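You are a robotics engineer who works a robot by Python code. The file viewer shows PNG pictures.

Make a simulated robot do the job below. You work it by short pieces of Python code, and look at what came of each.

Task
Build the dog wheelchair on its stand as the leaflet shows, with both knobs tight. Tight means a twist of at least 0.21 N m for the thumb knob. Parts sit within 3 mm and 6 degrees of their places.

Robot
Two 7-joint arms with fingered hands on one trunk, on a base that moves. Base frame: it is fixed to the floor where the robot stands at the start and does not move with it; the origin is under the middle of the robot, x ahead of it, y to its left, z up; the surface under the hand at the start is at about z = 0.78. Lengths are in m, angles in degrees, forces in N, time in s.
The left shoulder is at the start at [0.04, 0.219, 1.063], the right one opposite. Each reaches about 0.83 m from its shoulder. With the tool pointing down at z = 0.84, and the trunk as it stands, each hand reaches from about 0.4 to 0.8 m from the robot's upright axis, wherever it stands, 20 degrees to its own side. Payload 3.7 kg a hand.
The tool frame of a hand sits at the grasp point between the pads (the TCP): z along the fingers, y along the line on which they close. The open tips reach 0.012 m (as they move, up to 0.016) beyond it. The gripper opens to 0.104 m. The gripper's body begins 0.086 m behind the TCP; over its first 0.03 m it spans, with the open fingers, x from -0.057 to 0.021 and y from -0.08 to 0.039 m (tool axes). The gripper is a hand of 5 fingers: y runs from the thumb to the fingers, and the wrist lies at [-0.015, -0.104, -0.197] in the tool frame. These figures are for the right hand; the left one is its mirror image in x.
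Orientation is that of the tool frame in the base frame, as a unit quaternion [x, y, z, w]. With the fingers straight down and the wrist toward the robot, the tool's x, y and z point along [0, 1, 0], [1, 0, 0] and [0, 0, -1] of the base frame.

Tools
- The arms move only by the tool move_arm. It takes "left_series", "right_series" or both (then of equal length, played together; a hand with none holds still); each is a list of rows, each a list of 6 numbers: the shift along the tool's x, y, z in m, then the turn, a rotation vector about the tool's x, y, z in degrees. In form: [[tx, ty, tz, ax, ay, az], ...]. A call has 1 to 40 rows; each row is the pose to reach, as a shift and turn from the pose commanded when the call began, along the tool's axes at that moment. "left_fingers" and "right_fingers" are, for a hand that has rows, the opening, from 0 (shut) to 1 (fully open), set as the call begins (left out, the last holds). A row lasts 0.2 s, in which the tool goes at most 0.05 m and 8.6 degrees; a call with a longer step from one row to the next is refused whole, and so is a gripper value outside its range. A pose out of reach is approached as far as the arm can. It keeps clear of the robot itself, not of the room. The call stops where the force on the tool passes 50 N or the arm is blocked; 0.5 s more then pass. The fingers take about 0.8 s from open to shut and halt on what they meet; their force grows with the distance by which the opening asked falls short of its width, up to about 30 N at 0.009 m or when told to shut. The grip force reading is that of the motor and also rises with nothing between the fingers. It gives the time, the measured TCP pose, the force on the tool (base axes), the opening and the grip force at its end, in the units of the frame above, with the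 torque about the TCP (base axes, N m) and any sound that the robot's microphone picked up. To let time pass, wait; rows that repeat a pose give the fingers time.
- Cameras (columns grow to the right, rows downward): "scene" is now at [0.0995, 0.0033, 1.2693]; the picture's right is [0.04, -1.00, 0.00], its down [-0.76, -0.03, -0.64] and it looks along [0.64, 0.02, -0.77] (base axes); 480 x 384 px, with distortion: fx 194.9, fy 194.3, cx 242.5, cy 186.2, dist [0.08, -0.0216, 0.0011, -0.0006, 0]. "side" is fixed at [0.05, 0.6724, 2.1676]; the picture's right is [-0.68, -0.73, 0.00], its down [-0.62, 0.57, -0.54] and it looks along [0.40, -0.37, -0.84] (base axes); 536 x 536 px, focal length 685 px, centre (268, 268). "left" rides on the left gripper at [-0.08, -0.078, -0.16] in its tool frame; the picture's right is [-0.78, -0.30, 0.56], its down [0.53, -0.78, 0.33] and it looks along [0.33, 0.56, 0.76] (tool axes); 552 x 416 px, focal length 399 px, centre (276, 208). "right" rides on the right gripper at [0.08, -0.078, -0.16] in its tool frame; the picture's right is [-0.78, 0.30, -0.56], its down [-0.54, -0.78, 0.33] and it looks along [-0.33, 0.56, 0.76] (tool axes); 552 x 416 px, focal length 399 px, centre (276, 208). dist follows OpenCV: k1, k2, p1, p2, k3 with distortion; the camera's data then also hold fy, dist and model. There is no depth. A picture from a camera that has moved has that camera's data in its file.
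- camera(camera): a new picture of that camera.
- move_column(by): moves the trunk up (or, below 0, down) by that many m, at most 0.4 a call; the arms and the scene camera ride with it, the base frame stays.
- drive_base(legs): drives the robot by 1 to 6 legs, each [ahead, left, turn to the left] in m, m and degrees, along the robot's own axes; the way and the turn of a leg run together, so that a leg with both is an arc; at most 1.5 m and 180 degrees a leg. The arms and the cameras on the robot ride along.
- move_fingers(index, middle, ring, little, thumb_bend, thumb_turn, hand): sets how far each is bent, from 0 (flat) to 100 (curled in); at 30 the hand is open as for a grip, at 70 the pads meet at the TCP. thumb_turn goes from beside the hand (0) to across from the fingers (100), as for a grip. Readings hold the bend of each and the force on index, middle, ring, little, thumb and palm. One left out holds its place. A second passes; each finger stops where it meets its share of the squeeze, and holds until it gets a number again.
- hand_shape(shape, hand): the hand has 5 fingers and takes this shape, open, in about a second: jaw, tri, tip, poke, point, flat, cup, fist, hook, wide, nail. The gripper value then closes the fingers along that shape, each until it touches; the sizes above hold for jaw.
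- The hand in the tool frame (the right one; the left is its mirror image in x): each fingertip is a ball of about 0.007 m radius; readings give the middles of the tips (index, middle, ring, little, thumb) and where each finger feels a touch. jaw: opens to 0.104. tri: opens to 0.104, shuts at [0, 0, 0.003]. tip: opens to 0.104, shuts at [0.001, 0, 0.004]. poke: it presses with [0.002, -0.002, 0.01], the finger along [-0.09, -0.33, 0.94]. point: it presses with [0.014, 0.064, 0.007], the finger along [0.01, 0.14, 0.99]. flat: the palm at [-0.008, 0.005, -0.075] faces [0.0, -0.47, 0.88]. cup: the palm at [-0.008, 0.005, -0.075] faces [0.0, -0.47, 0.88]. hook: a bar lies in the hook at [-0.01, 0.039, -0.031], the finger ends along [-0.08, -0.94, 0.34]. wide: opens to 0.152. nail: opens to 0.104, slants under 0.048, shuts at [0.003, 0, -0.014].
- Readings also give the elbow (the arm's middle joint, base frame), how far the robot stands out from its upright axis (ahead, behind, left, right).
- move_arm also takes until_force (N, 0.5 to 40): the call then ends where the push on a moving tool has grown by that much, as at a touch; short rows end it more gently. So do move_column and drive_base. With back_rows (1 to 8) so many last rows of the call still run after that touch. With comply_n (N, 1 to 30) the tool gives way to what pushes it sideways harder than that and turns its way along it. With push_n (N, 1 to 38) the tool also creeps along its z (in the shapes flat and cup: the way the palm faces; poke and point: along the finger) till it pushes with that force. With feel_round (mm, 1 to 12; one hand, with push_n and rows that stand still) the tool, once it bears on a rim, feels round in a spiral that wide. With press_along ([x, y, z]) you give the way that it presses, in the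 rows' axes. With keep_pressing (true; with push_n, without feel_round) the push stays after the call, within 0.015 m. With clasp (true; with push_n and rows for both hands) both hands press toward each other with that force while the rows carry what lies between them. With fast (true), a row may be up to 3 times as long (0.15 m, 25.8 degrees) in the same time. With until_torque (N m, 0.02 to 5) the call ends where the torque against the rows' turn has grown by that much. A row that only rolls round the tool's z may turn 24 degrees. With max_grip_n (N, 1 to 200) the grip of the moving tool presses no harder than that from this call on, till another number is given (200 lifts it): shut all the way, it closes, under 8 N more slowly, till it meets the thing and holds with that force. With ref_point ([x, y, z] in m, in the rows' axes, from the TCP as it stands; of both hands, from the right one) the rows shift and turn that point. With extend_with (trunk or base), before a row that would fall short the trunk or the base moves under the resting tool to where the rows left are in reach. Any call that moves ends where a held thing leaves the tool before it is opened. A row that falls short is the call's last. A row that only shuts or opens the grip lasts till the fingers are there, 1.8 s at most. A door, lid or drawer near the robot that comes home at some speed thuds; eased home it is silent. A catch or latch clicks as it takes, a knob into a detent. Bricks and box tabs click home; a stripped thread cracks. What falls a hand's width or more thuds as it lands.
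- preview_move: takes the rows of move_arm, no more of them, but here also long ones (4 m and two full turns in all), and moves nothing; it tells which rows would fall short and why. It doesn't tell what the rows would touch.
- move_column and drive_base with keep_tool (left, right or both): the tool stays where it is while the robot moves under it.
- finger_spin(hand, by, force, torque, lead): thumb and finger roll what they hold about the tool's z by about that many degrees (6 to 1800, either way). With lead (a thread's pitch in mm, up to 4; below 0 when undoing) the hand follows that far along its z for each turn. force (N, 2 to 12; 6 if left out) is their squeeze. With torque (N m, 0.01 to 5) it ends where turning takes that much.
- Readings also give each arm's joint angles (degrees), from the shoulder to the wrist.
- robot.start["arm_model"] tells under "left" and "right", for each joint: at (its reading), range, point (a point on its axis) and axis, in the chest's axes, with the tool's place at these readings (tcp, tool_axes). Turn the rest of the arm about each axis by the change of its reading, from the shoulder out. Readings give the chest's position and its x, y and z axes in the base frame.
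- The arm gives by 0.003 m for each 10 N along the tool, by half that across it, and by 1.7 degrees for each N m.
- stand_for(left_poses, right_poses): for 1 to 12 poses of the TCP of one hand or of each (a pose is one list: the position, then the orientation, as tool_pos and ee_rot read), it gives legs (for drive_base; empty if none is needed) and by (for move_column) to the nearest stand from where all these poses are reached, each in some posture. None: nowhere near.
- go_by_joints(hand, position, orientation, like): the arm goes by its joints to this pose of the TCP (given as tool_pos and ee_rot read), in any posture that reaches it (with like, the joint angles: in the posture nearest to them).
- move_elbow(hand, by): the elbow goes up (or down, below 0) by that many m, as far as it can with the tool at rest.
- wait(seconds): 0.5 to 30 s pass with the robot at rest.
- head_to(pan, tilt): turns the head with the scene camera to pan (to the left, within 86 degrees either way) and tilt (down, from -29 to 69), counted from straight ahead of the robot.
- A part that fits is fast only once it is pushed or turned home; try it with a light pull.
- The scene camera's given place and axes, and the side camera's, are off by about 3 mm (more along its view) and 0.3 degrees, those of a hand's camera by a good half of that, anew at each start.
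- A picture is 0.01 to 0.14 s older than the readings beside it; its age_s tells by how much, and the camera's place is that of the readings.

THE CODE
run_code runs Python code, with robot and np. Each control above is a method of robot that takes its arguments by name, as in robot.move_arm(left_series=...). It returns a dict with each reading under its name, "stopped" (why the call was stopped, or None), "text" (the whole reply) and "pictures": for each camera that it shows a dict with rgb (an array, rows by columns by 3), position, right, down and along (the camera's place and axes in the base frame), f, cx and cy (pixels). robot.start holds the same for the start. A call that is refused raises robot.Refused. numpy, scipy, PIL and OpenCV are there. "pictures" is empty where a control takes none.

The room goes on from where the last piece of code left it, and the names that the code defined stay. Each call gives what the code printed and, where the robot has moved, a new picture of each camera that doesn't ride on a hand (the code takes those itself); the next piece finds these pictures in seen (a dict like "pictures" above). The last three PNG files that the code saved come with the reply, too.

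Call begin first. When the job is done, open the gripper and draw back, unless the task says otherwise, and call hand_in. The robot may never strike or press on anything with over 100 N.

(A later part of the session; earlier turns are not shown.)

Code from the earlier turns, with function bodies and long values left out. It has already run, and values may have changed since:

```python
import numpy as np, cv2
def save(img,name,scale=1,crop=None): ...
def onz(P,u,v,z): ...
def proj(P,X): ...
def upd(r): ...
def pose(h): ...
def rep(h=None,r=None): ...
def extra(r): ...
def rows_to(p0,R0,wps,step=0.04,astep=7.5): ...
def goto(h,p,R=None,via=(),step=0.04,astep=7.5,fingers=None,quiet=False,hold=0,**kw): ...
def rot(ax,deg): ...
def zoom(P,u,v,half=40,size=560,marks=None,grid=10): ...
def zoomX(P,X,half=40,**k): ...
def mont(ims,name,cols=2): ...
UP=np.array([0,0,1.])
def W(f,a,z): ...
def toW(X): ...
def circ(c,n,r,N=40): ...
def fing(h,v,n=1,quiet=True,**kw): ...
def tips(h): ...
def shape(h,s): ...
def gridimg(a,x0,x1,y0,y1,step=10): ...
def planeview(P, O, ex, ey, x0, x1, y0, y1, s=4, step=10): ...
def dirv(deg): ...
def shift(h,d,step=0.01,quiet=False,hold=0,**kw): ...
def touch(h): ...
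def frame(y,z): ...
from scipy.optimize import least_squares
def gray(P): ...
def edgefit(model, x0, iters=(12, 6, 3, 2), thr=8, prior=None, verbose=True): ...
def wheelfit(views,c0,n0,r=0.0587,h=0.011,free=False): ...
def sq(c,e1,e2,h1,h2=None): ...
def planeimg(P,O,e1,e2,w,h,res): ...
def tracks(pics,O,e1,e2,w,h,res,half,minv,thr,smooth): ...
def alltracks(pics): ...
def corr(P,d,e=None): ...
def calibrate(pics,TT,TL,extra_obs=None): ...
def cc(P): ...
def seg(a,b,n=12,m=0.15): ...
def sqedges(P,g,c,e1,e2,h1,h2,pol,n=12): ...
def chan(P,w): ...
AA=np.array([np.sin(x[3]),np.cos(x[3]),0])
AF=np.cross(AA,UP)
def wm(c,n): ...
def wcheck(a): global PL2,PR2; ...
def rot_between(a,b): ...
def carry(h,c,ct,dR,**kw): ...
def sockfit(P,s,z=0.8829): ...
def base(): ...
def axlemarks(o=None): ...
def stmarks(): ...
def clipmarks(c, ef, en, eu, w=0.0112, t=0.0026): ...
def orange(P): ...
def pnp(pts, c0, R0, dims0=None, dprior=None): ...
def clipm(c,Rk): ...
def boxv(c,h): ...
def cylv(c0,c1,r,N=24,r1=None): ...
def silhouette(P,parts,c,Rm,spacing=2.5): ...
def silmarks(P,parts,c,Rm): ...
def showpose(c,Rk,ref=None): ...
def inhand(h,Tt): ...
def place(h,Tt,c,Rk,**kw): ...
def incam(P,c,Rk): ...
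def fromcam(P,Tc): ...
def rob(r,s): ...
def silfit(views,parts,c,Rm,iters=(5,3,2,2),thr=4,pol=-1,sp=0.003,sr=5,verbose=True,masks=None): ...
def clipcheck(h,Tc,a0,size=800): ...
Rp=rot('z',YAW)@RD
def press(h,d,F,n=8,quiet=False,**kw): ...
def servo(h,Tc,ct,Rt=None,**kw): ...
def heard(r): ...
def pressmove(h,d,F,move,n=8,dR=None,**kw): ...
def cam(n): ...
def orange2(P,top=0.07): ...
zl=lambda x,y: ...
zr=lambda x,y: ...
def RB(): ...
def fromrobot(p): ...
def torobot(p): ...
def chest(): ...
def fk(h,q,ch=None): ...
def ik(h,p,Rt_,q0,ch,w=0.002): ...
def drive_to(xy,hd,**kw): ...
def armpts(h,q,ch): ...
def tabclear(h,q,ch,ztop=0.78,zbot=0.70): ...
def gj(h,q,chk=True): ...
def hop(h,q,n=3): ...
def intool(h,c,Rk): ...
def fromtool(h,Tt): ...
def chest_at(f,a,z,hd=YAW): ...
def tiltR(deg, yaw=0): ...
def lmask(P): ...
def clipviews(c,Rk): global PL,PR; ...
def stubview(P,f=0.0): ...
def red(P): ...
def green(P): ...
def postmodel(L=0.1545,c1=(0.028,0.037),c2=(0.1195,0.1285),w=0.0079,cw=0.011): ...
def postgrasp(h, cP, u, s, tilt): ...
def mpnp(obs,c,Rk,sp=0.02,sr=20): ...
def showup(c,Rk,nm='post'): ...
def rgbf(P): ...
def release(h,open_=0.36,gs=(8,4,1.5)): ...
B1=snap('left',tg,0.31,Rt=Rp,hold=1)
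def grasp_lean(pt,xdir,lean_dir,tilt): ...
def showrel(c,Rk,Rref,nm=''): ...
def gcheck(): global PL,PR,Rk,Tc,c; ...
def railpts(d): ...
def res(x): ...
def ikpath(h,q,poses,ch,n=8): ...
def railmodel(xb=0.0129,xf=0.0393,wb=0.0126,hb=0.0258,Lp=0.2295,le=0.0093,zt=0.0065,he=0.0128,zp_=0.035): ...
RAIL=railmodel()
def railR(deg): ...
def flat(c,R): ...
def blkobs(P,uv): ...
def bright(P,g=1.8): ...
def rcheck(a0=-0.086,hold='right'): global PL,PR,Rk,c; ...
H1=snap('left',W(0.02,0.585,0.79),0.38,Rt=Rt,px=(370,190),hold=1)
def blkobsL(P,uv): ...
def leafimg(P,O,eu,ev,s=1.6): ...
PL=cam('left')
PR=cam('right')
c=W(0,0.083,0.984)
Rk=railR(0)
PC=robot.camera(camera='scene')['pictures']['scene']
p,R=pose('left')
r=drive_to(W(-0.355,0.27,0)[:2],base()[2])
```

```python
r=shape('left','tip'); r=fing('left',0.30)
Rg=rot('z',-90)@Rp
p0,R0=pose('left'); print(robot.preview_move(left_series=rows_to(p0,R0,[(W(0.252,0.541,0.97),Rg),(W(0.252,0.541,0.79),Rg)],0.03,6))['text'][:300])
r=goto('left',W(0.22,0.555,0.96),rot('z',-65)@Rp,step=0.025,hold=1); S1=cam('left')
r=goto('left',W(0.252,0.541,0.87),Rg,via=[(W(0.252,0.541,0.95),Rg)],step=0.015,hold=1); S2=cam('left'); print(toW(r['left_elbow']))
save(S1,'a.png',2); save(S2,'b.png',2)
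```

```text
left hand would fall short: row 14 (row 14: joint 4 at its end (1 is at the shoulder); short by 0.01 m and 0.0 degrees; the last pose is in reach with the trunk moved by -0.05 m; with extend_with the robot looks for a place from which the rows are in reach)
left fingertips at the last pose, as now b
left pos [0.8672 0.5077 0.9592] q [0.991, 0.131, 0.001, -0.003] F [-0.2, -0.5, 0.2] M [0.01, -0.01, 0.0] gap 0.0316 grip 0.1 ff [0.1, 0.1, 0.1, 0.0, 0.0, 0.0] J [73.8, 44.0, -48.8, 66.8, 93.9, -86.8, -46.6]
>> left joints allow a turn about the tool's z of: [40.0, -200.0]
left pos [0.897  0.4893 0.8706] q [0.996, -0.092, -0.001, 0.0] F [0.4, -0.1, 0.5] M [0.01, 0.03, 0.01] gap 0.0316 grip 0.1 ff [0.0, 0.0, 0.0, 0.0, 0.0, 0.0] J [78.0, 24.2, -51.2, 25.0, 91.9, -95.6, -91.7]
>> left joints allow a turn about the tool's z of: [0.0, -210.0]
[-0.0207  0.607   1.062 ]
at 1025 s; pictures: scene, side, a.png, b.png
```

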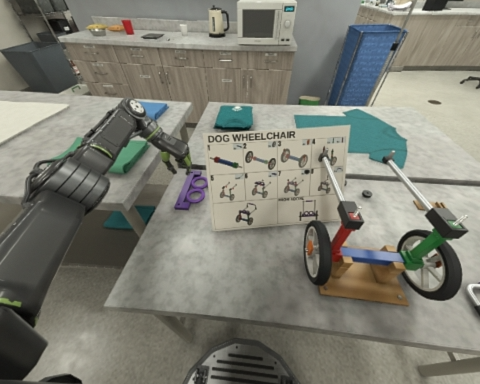

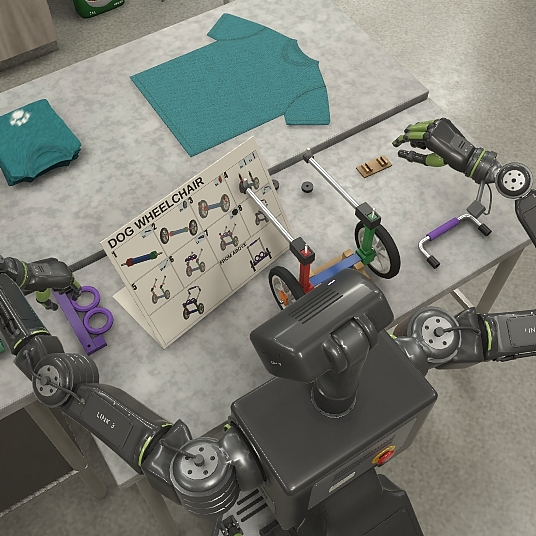

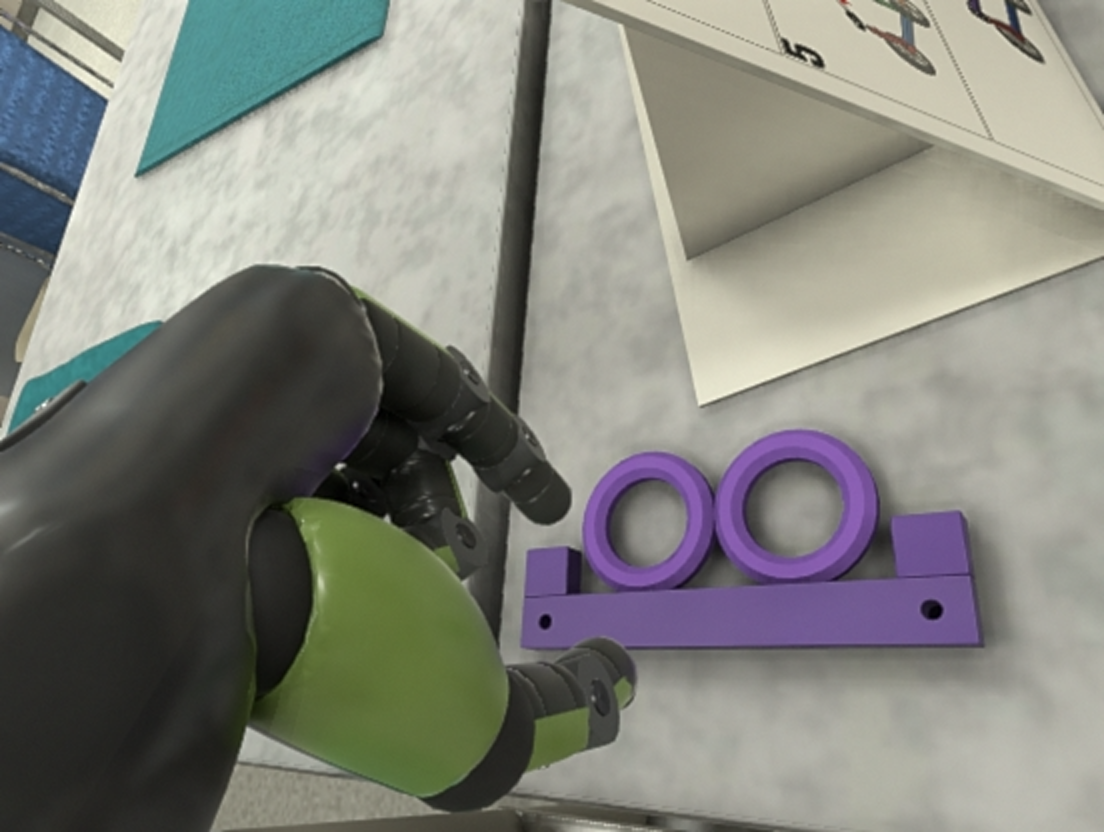

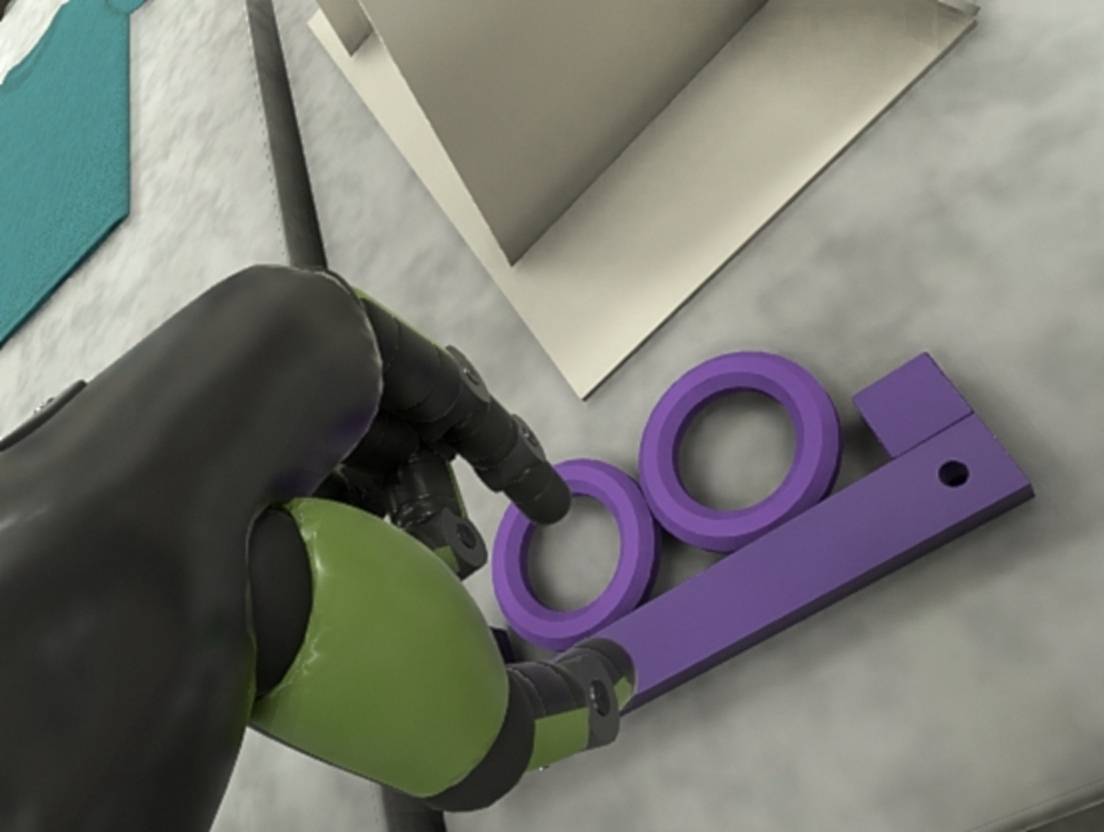

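```python
r=upd(robot.move_column(by=-0.05,keep_tool='left')); extra(r)
r=upd(robot.drive_base(legs=[[0.02,0.0,0]],keep_tool='left')); extra(r); rep('left'); print(toW(RB()[0]),toW(r['left_elbow']),toW(pose('right')[0]))
print(robot.preview_move(left_series=[[0,0,0.04,0,0,0],[0,0,0.08,0,0,0]])['text'][:200])
def sadpts(d):
    L,wbar,t,hs,tw,tl=d
    # saddle frame: origin bottom centre between holes, x toward the rings, y along the bar, z up. y=+ is the far end here
    return [(S1,(0,-hs,t),(931,609)),(S1,(0,hs,t),(545,622)),(S1,(-wbar,-L,t),(981,644)),(S1,(-wbar,L,t),(521,644)),(S1,(tl,-L,t),(962,511)),(S1,(tl,L,t),(528,549)),(S1,(tl,-L+tw,t),(892,516)),(S1,(wbar,-L+tw,t),(897,577)),(S1,(wbar,-L,t),(970,574)),(S1,(tl,L-tw,t),(571,547)),
     (S2,(0,-hs,t),(952,473)),(S2,(-wbar,-L,t),(1030,481)),(S2,(-wbar,-L,0),(1034,497)),(S2,(tl,-L,t),(926,352)),(S2,(tl,-L+tw,t),(853,396)),(S2,(wbar,-L+tw,t),(894,458)),(S2,(wbar,-L,t),(975,412)),
     (H1,(0,-hs,t),(612,181.5)),(H1,(0,hs,t),(467,97)),(H1,(-wbar,-L,t),(614,207)),(H1,(-wbar,-L,0),(625.5,218.5)),(H1,(tl,-L,t),(666,138)),(H1,(tl,-L,0),(677.5,152))]
d0=np.array([0.099,0.012,0.012,0.085,0.025,0.036]); c00=W(0.252,0.541,0.78); R00=railR(-90)
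def res(x):
    Rx=rot('z',x[3]*100+1e-9)@R00; d=d0+x[4:]
    return np.r_[np.concatenate([proj(P,c00+x[:3]+Rx@np.array(X))[0]-np.array(uv)/2 for P,X,uv in sadpts(d)]),x[2]*1e3]
s=least_squares(res,np.zeros(10),x_scale=1e-3,loss='soft_l1'); print(np.abs(s.fun).mean(),(d0+s.x[4:]).round(4))
cS=c00+s.x[:3]; RS=rot('z',s.x[3]*100)@R00; dS=d0+s.x[4:]; print(flat(cS,RS))
save(planeview(S2,cS+UP*dS[2],RS[:,1]*-1,-RS[:,0],-60,60,-85,25,s=8,step=5),'a.png')
print('neighbour edge',[toW(onz(S1,u_/2,v_/2,0.90)) for u_,v_ in [(230,829),(520,812)]],toW(onz(S2,1000/2,820/2,0.78)))
```

```text
left pos [0.8966 0.4896 0.8698] q [0.996, -0.092, 0.0, 0.001] F [-0.5, -0.4, -0.2] M [0.0, 0.01, -0.02] gap 0.0316 grip 0.0 ff [0.1, 0.0, 0.0, 0.0, 0.0, 0.0] J [78.1, 32.2, -53.1, 42.7, 97.6, -97.7, -80.0]
[-0.3293  0.2741  0.    ] [-0.0211  0.6495  1.0157] [ 0.0483 -0.1493  1.1129]
every row is in reach
left fingertips at the last pose, as now bent (base frame): [[0.894, 0.467, 0.786], [0.907, 0.491, 0.837], [0.924, 0.491, 0.845], [0.935, 0.49, 0.852], [0.902, 0.512, 0.787]]
0.8466595869714097 [0.099  0.0117 0.0138 0.085  0.0244 0.0351]
(array([0.2527, 0.542 , 0.7799]), -89.41, array([0., 0.]))
neighbour edge [array([0.4045, 0.6334, 0.9   ]), array([0.2698, 0.6135, 0.9   ])] [0.205  0.6181 0.78  ]
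at 1028 s; pictures: scene, side, a.png
```

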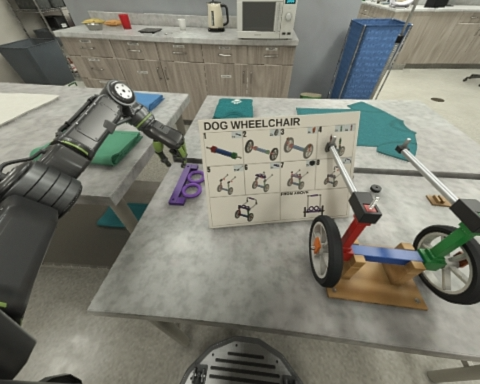

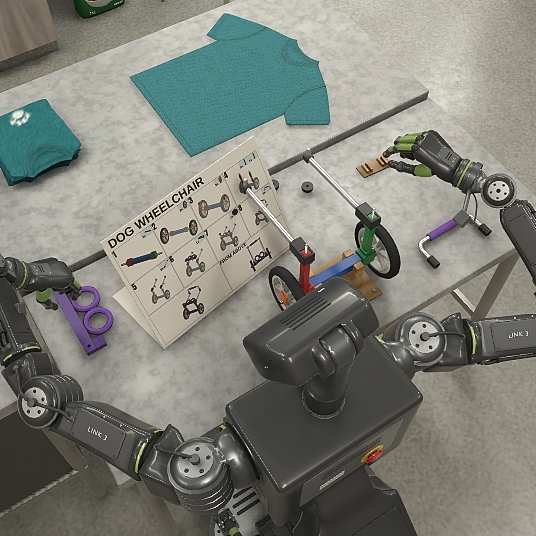

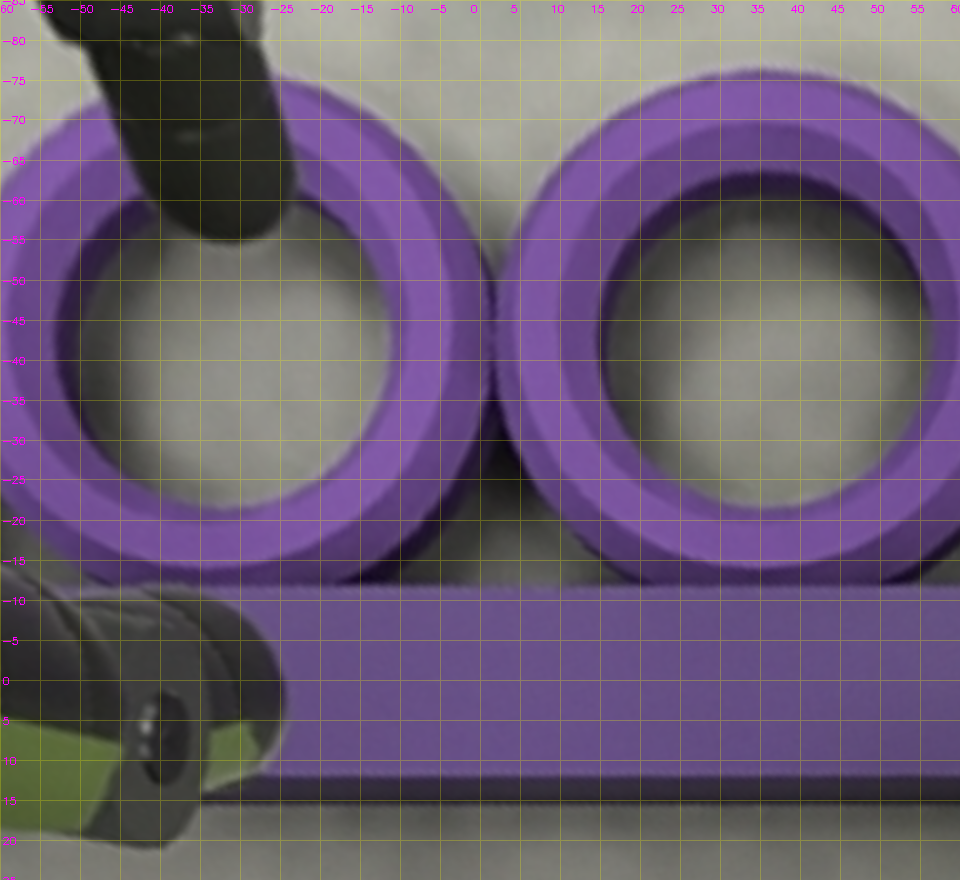

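```python
for z in (0.88,0.90,0.92): print(z,[toW(onz(H1,u_/2,v_/2,z)).round(3) for u_,v_ in [(160,14),(440,285)]],[toW(onz(B1,u_/2,v_/2,z)).round(3) for u_,v_ in [(272,250),(232,0)]])
r=fing('left',0.28); tp=tips('left'); print(tp[0],tp[4])
Rg=rot('z',-89.4)@Rp
idx=cS+RS@np.array([0.0208,0,0.009]); pg=idx-Rg@tp[0]; print(toW(pg))
r=goto('left',pg+UP*0.022,Rg,step=0.008,hold=1,until_force=3); print(toW(r['left_elbow']))
S3=cam('left'); save(S3,'a.png',2)
```

```text
0.88 [array([0.682, 0.638, 0.88 ]), array([0.123, 0.637, 0.88 ])] [array([0.147, 0.66 , 0.88 ]), array([0.371, 0.661, 0.88 ])]
0.9 [array([0.608, 0.635, 0.9  ]), array([0.097, 0.635, 0.9  ])] [array([0.114, 0.64 , 0.9  ]), array([0.312, 0.641, 0.9  ])]
0.92 [array([0.534, 0.633, 0.92 ]), array([0.072, 0.632, 0.92 ])] [array([0.081, 0.62 , 0.92 ]), array([0.253, 0.621, 0.92 ])]
[0.0004 0.0214 0.0045] [ 0.0005 -0.0233  0.0029]
[0.2523 0.5426 0.7934]
left pos [0.8976 0.4916 0.8163] q [0.997, -0.082, -0.001, 0.0] F [0.0, -0.6, -0.1] M [0.02, 0.0, 0.0] gap 0.0292 grip 0.0 ff [0.1, 0.0, 0.0, 0.1, 0.0, 0.0] J [72.6, 32.0, -52.5, 41.9, 96.3, -93.2, -83.1]
>> left joints allow a turn about the tool's z of: [10.0, -220.0]
[-0.024   0.6448  0.9871]
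at 1032 s; pictures: scene, side, a.png
```

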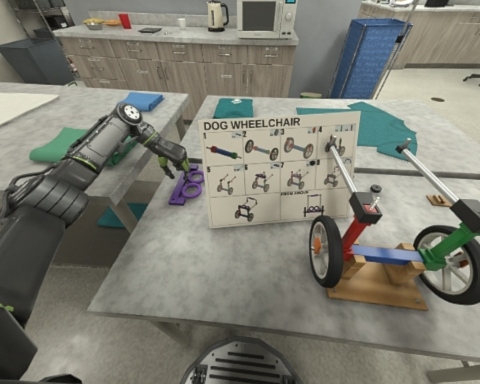

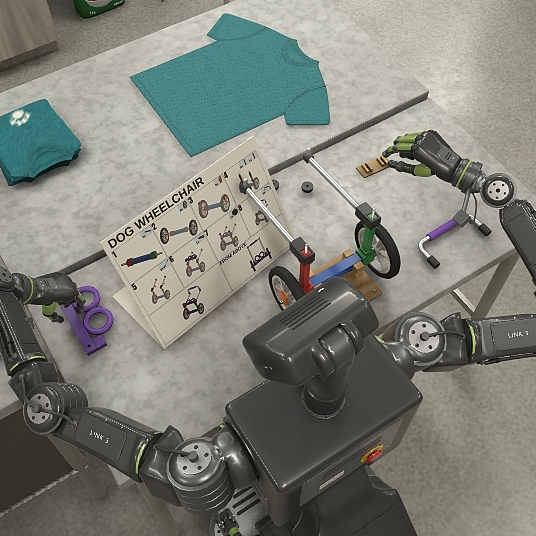

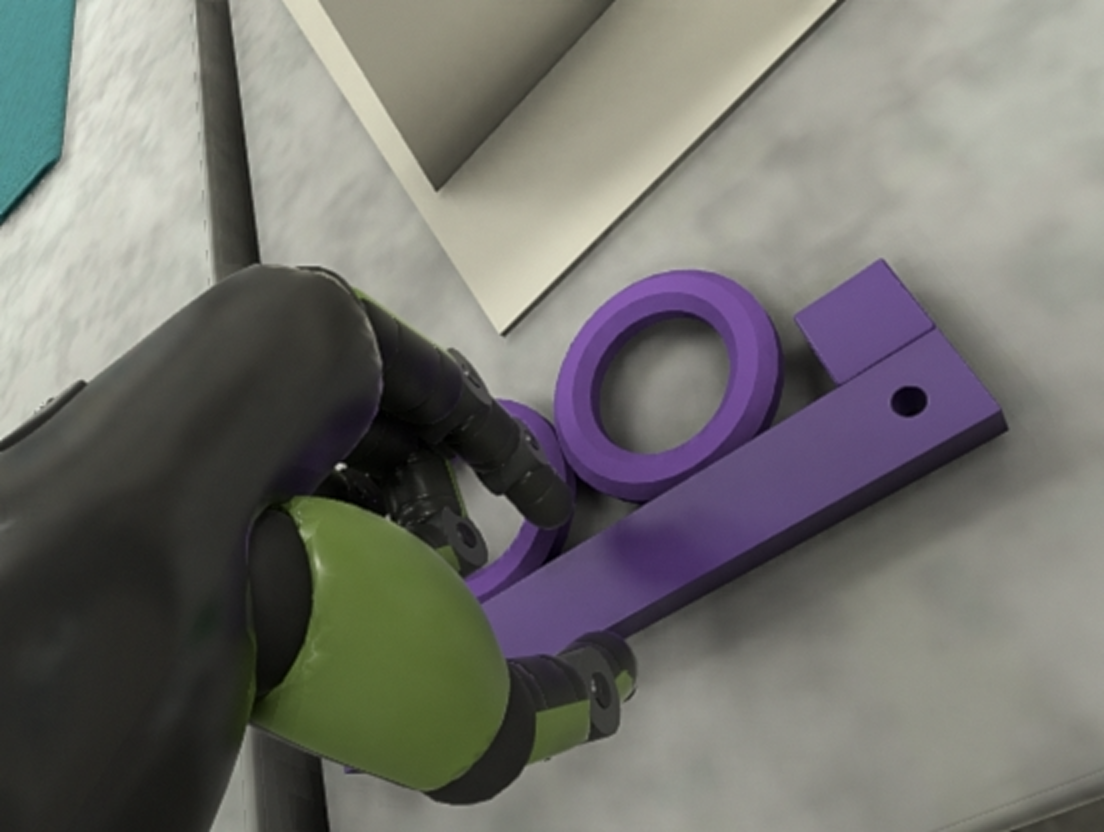

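```python
L_,wbar,tS,hs,tw,tl=0.099,0.0118,0.0135,0.085,0.0244,0.0351
def sadobs(P,uv,sgn=-1):
    X=[(0,hs,tS),(-wbar,L_,tS),(-wbar,L_,0),(tl,L_,tS),(tl,L_-tw,tS),(wbar,L_-tw,tS),(wbar,L_,tS)]
    return [(P,(x[0],sgn*x[1],x[2]),np.array(q)) for x,q in zip(X,uv) if q is not None]
c,Rk=mpnp(sadobs(S3,np.array([(909,402),(1002,407),(1008,429),(882,258),(794,319),(838,384),(935,327)])/2),cS,RS,sp=[0.003,0.003,0.0003],sr=[0.05,0.05,0.3]); print(flat(c,Rk))
p,R=pose('left'); cam_p=S3['position']; 
# tool pose as the camera reading saw it
idx_now=p+R@tips('left')[0]; print('index in saddle frame',Rk.T@(idx_now-c))
print('index px',proj(S3,idx_now))
save(zoom(S3,290,255,45,size=800,marks=[idx_now,circ(c+Rk@np.array([0.0208,0,0.009]),UP,0.007),circ(idx_now,S3['position']-idx_now,0.007)]),'a.png')
r=upd(robot.move_elbow(hand='left',by=0.02)); rep('left'); print(toW(r['left_elbow']))
```

```text
res [[-0.7, -0.5], [-0.7, 0.5], [0.1, -0.0], [0.1, 0.1], [-0.3, -1.3], [0.7, 1.2], [0.8, 0.1]]
(array([0.2523, 0.541 , 0.7799]), -89.24, array([-0., -0.]))
index in saddle frame [0.0178 0.0006 0.0319]
index px [[270.1889 252.0365]]
left pos [0.8975 0.4916 0.8162] q [0.997, -0.081, -0.002, -0.001] F [-0.1, 0.6, -0.2] M [0.0, 0.0, 0.02] gap 0.0292 grip 0.1 ff [0.1, 0.0, 0.0, 0.1, 0.0, 0.0] J [77.0, 34.1, -66.4, 42.0, 107.5, -88.8, -83.9]
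[-0.0285  0.656   1.0079]
at 1032 s; pictures: scene, side, a.png
```

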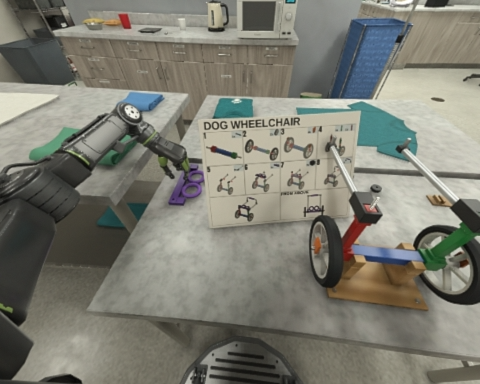

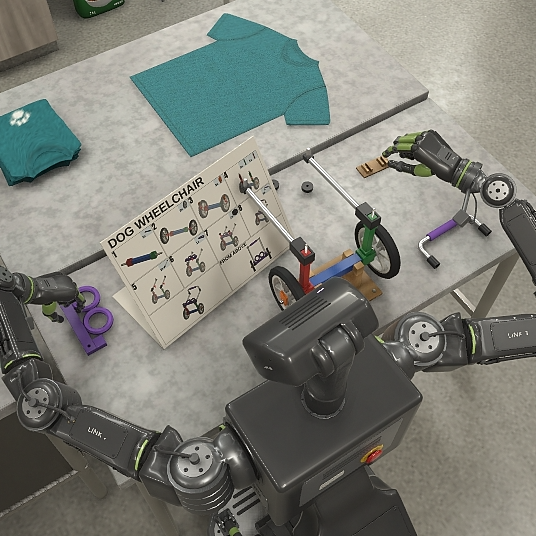

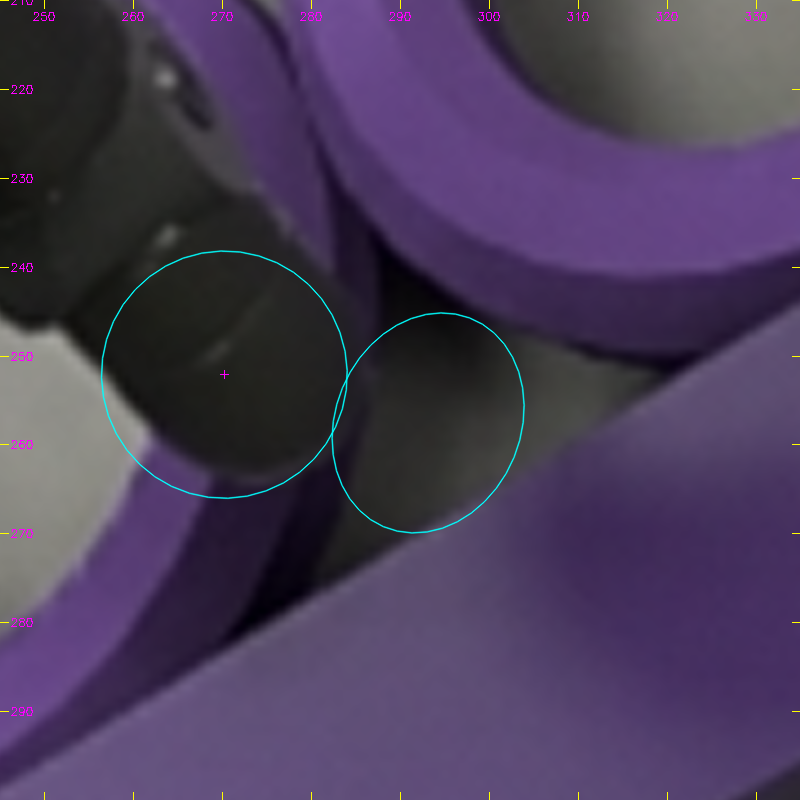

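```python
r=shift('left',Rk[:,0]*0.002-Rk[:,1]*0.0003,quiet=True)
r=shift('left',-UP*0.026,step=0.003,until_force=2.5); touch('left'); print(toW(r['left_elbow']))
S4=cam('left'); save(zoom(S4,330,250,130,size=900),'a.png')
```

```text
left pos [0.8981 0.4899 0.7928] q [0.997, -0.082, -0.001, 0.0] F [-1.0, 0.0, 0.6] M [0.0, -0.01, 0.0] gap 0.0296 grip 0.1 ff [0.2, 0.1, 0.1, 0.0, 0.0, 0.1] J [75.5, 33.4, -68.5, 40.5, 109.0, -86.4, -86.1]
STOPPED stopped in row 9 (left hand): the force on the tool changed by as much as was asked; the commanded pose now lies on the row's line, as far along as the tool got
>> left joints allow a turn about the tool's z of: [10.0, -220.0] | stopped in row 9 (left hand): the force on the tool changed by as much as was asked; the commanded pose now lies on the row's line, as far along as the tool got
[] [[0.4, 21.4, 4.5], [9.1, -3.9, -46.7], [25.3, -6.5, -54.2], [36.8, -7.5, -62.3], [0.5, -23.3, 2.9]]
[-0.0238  0.6533  0.9992]
at 1035 s; pictures: scene, side, a.png
```

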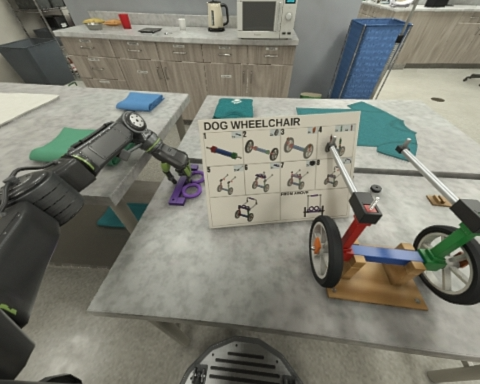

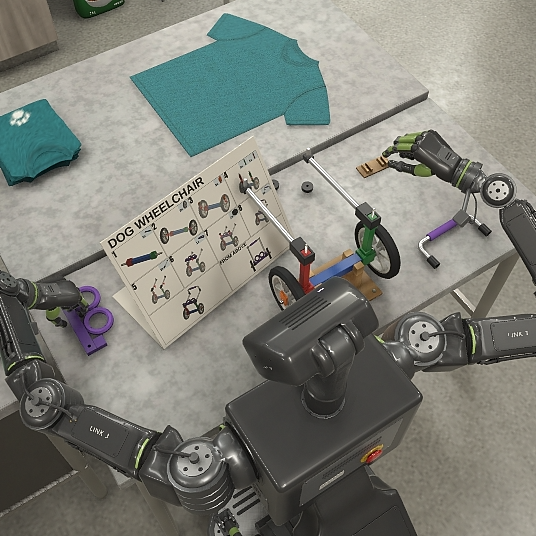

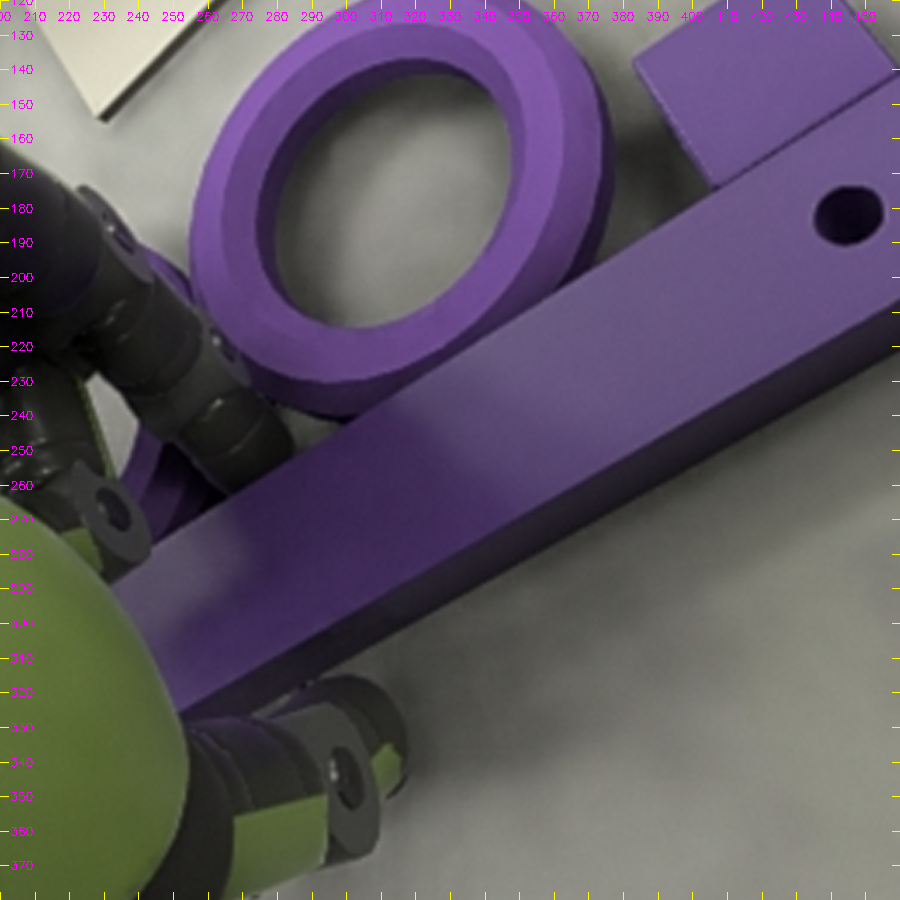

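```python
r=shift('left',UP*0.0005,quiet=True)
r=fing('left',0.0,n=3,max_grip_n=15,quiet=False); touch('left')
P0=cam('left')
r=shift('left',UP*0.02,step=0.004,hold=1); touch('left')
P=cam('left')
mont([zoom(P0,440,175,80,size=700),zoom(P,440,175,80,size=700)],'a.png'); save(P,'b.png',1.5)
```

```text
left pos [0.8984 0.4907 0.7926] q [0.997, -0.082, -0.001, 0.0] F [0.2, 0.1, -0.8] M [0.02, 0.04, -0.02] gap 0.0203 grip 14.8 ff [13.9, 0.0, 0.0, 0.0, 13.9, 0.1] J [75.5, 33.5, -68.4, 40.6, 108.9, -86.4, -86.1]
>> left joints allow a turn about the tool's z of: [10.0, -220.0]
['left_touch: [[-0.0006, 0.0108, 0.0032], -, -, -, [0.0002, -0.0132, 0.0029]]'] [[0.1, 14.7, 3.4], [7.9, -3.2, -52.5], [23.9, -7.4, -60.2], [36.4, -8.8, -67.4], [0.2, -18.5, 3.2]]
left pos [0.8976 0.4892 0.8118] q [0.997, -0.082, -0.001, -0.001] F [1.1, 0.2, -0.2] M [0.04, 0.03, -0.03] gap 0.0207 grip 14.7 ff [13.7, 0.0, 0.0, 0.0, 13.7, 0.1] J [77.0, 34.2, -67.9, 42.2, 108.7, -87.9, -84.1]
>> left joints allow a turn about the tool's z of: [10.0, -220.0]
['left_touch: [[0.0004, 0.011, 0.0028], -, -, -, [0.0003, -0.0126, 0.0031]]'] [[0.1, 14.8, 4.0], [8.1, -2.5, -58.4], [24.4, -4.7, -66.5], [36.7, -5.3, -70.7], [0.3, -18.4, 1.4]]
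at 1039 s; pictures: scene, side, a.png, b.png
```

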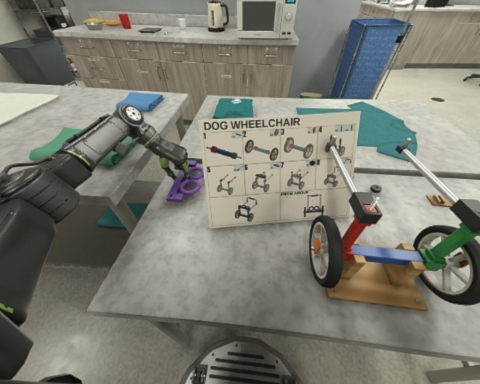

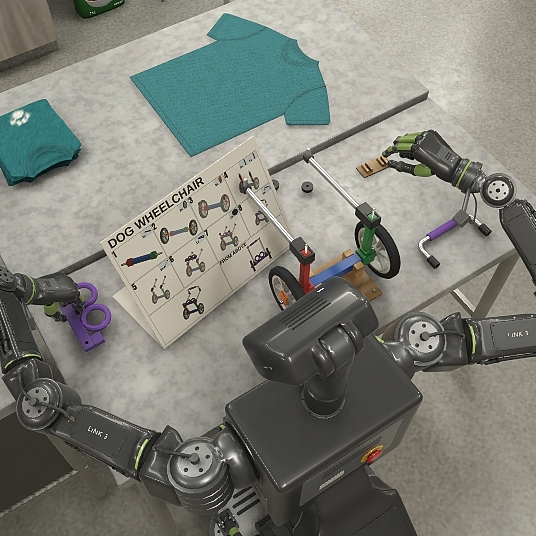

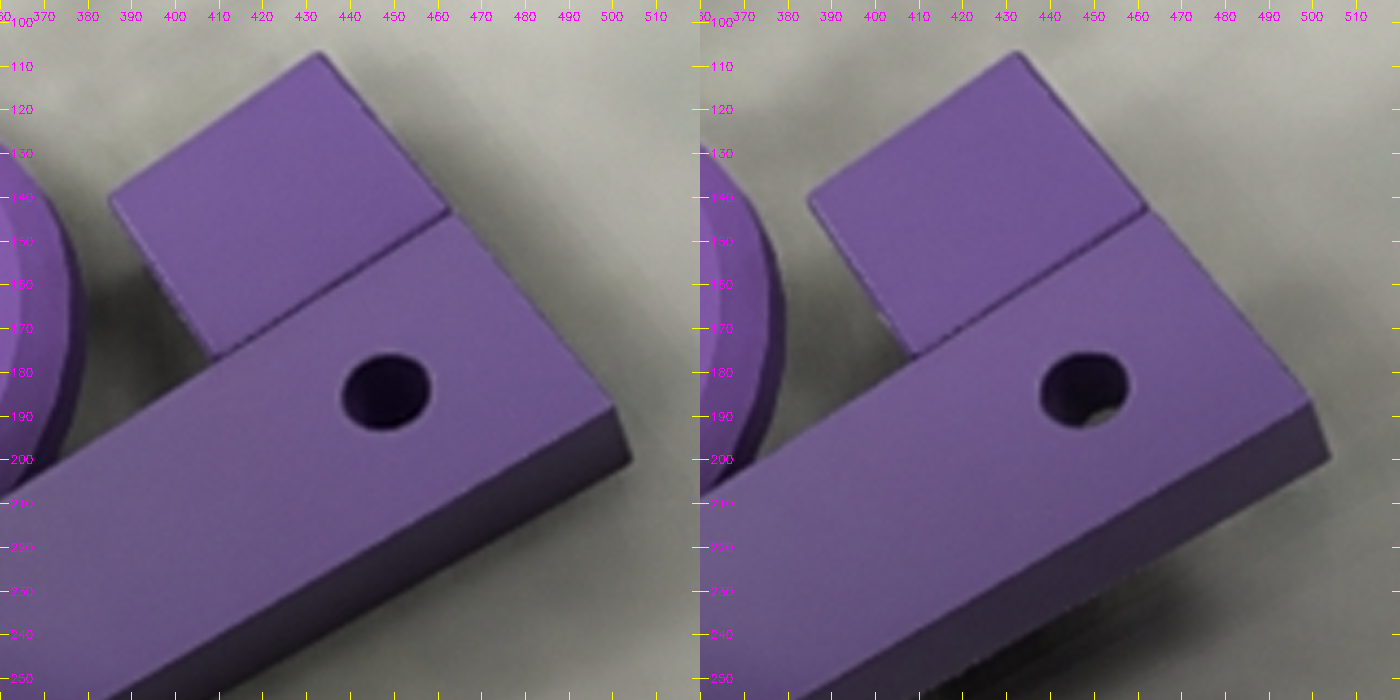

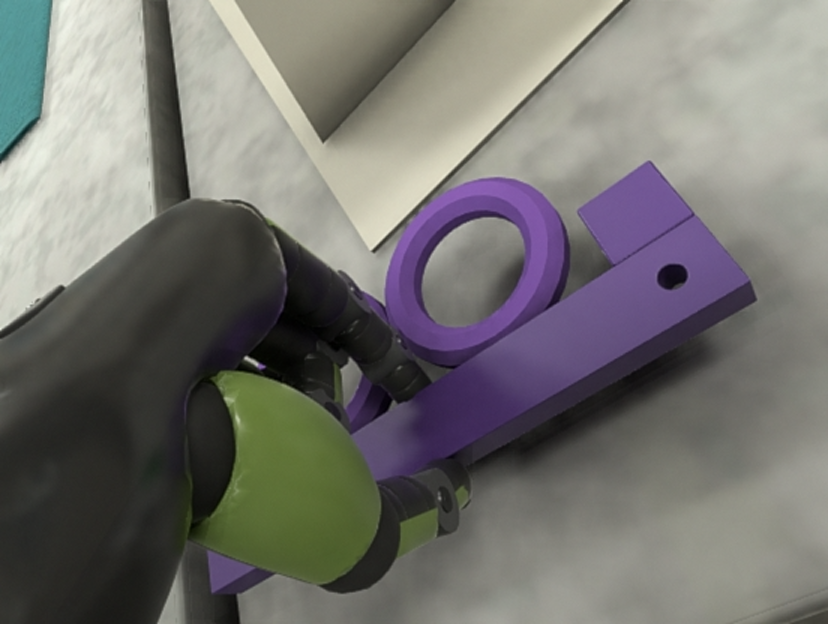

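```python
uv0=[(448.3,184.5),(501,188),(505,200.5),(432.5,106),(384,140.5),(409,177),(463.5,143)]
c0,R0_=mpnp(sadobs(P0,uv0)+[(P0,(-wbar,L_,0),np.array([214/1.5,594/1.5]))],c,Rk,sp=[0.003,0.003,0.0002],sr=[0.05,0.05,1.0]); print(flat(c0,R0_))
Tc=incam(P0,c0,R0_); c,Rk=fromcam(P,Tc); Tp=intool('left',c,Rk); print(Tp)
p,R=pose('left')
r=goto('left',W(0.10,0.535,0.96),R,via=[(p+UP*0.09,R)],step=0.015,quiet=True); extra(r); print(r['left_finger_gap'],toW(r['left_elbow']))
r=upd(robot.move_column(by=0.15)); print(r['chest position'])
r=drive_to(W(-0.53,0.27,0)[:2],base()[2]); print(toW(pose('left')[0]),toW(pose('right')[0]))
P=cam('left'); save(zoom(P,440,175,80,size=700),'a.png')
```

```text
res [[-1.8, 1.1], [-1.6, 0.6], [-1.2, 1.0], [0.5, 0.3], [-0.5, -0.6], [-0.6, 1.2], [-0.3, 0.8], [14.7, -2.3]]
(array([0.2526, 0.5441, 0.7808]), -89.36, array([-0.   ,  0.002]))
(array([-0.0004, -0.001 ,  0.0115]), array([[-0.0029,  1.    , -0.0005],
       [ 1.    ,  0.0029, -0.0008],
       [-0.0008, -0.0005, -1.    ]]))
>> left joints allow a turn about the tool's z of: [120.0, -230.0]
0.0204 [-0.1261  0.7624  1.0422]
[0.2751, 0.3263, 1.2095]
base [0.0815, 0.3567, -10.0] [-0.527   0.2678  0.    ] [0.498, 0.311, 0.562, 0.592] None
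[-0.0986  0.5317  1.1119] [-0.149  -0.1537  1.2635]
at 1047 s; pictures: scene, side, a.png
```

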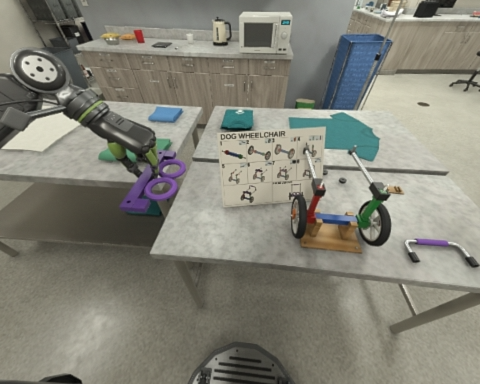

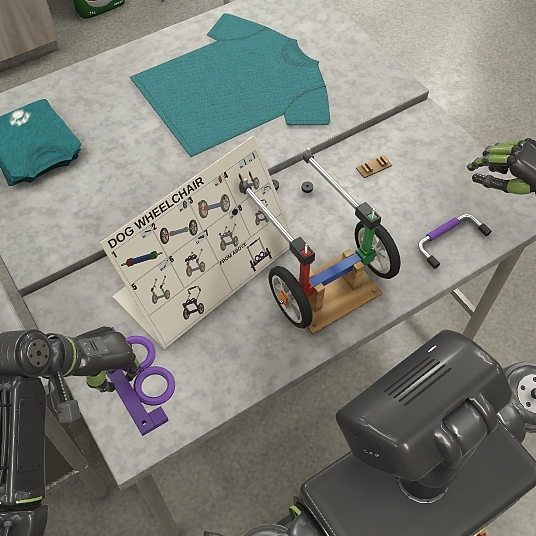

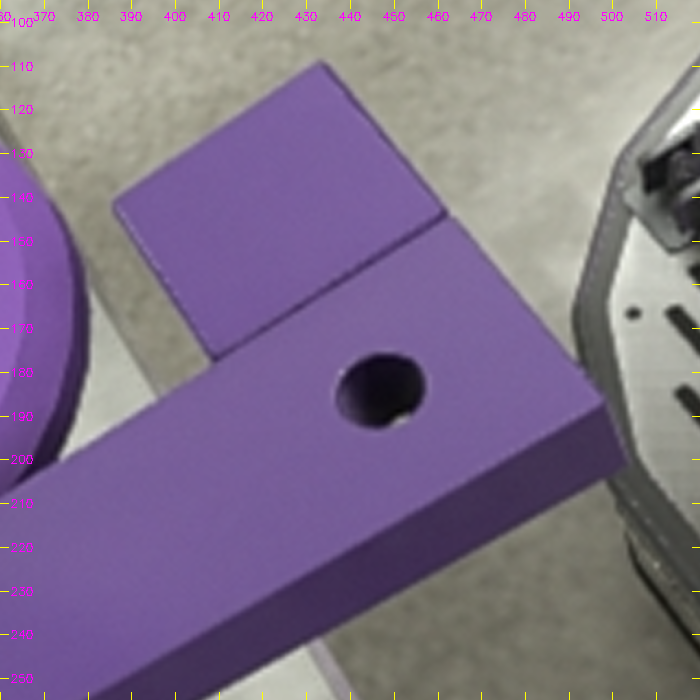

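```python
c0,R0_=mpnp(sadobs(P0,uv0),c0,R0_,sp=[0.003,0.003,0.0002],sr=[0.05,0.05,1.0]); print(flat(c0,R0_))
c0[2]=0.78; R0_=railR(flat(c0,R0_)[1])
c0,R0_=mpnp(sadobs(P0,uv0),c0,R0_,sp=[0.003,0.003,0.0002],sr=[0.05,0.05,1.0]); print(flat(c0,R0_))
Tc=incam(P0,c0,R0_); c,Rk=fromcam(P,Tc); Tp=intool('left',c,Rk)
r=carry('left',c,W(-0.05,0.42,1.085),railR(0)@Rk.T,step=0.02,astep=4); print(toW(r['left_elbow']))
r=drive_to(W(-0.53,-0.10,0)[:2],base()[2]); print(toW(pose('left')[0]),toW(pose('right')[0]))
c,Rk=fromtool('left',Tp)
r=carry('left',c,W(0.001,-0.002,1.075),railR(0)@Rk.T,step=0.015,quiet=True)
c,Rk=fromtool('left',Tp)
r=carry('left',c,W(0.001,-0.002,1.052),railR(0)@Rk.T,step=0.008,hold=1,until_force=3); print(toW(r['left_elbow']))
pv=W(-0.04,-0.165,1.075); Rr_=tiltR(42,45)
r=goto('right',pv,Rr_,via=[(pv-AA*0.10+UP*0.04-AF*0.02,Rr_)],step=0.03,astep=6,hold=1)
PL=cam('left'); PR=cam('right'); save(PL,'a.png',2); save(PR,'b.png',2)
```

```text
res [[-0.7, 0.4], [-0.3, -0.6], [0.0, -0.1], [0.6, -0.0], [-0.2, -0.6], [0.3, 0.9], [0.3, 0.0]]
(array([0.2521, 0.5449, 0.7808]), -88.78, array([-0.   ,  0.002]))
res [[-0.6, 0.4], [-0.4, -0.8], [-0.1, -0.4], [0.5, 0.2], [0.0, -0.4], [0.5, 0.9], [0.3, 0.1]]
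(array([0.2521, 0.5448, 0.78  ]), -88.67, array([ 0., -0.]))
left pos [0.5802 0.4214 1.0981] q [0.77, 0.637, 0.0, 0.001] F [-0.4, -0.6, -0.6] M [0.02, 0.04, -0.03] gap 0.0191 grip 15.5 ff [14.2, 0.0, 0.0, 0.0, 14.1, 0.1] J [89.2, 45.4, -72.7, 117.7, 62.3, -91.6, 67.0]
>> left joints allow a turn about the tool's z of: [210.0, -140.0]
[-0.256   0.7005  1.2164]
base [0.0147, 0.0022, -10.0] [-0.5302 -0.0929  0.    ] [0.526, 0.307, 0.499, 0.594] None
[-0.0488  0.0539  1.0977] [-0.1502 -0.5205  1.2606]
left pos [ 0.5552 -0.001   1.0638] q [0.768, 0.64, 0.0, 0.0] F [-0.2, 0.4, -1.2] M [-0.01, 0.02, 0.0] gap 0.0193 grip 15.1 ff [12.9, 0.0, 0.0, 0.0, 13.0, 0.0] J [86.4, 32.9, -76.1, 104.3, 55.3, -88.5, 67.1]
>> left joints allow a turn about the tool's z of: [150.0, -130.0]
[-0.215   0.2792  1.2018]
right pos [ 0.4837 -0.1538  1.0751] q [0.432, 0.827, 0.32, 0.165] F [1.0, 0.5, -0.4] M [0.02, 0.0, 0.03] gap 0.0096 grip 0.1 ff [0.0, 0.0, 0.1, 0.0, 0.0, 0.0] J [56.8, 57.8, -63.9, 125.9, 29.6, -25.9, 45.5]
>> right joints allow a turn about the tool's z of: [90.0, -20.0]
at 1062 s; pictures: scene, side, a.png, b.png
```

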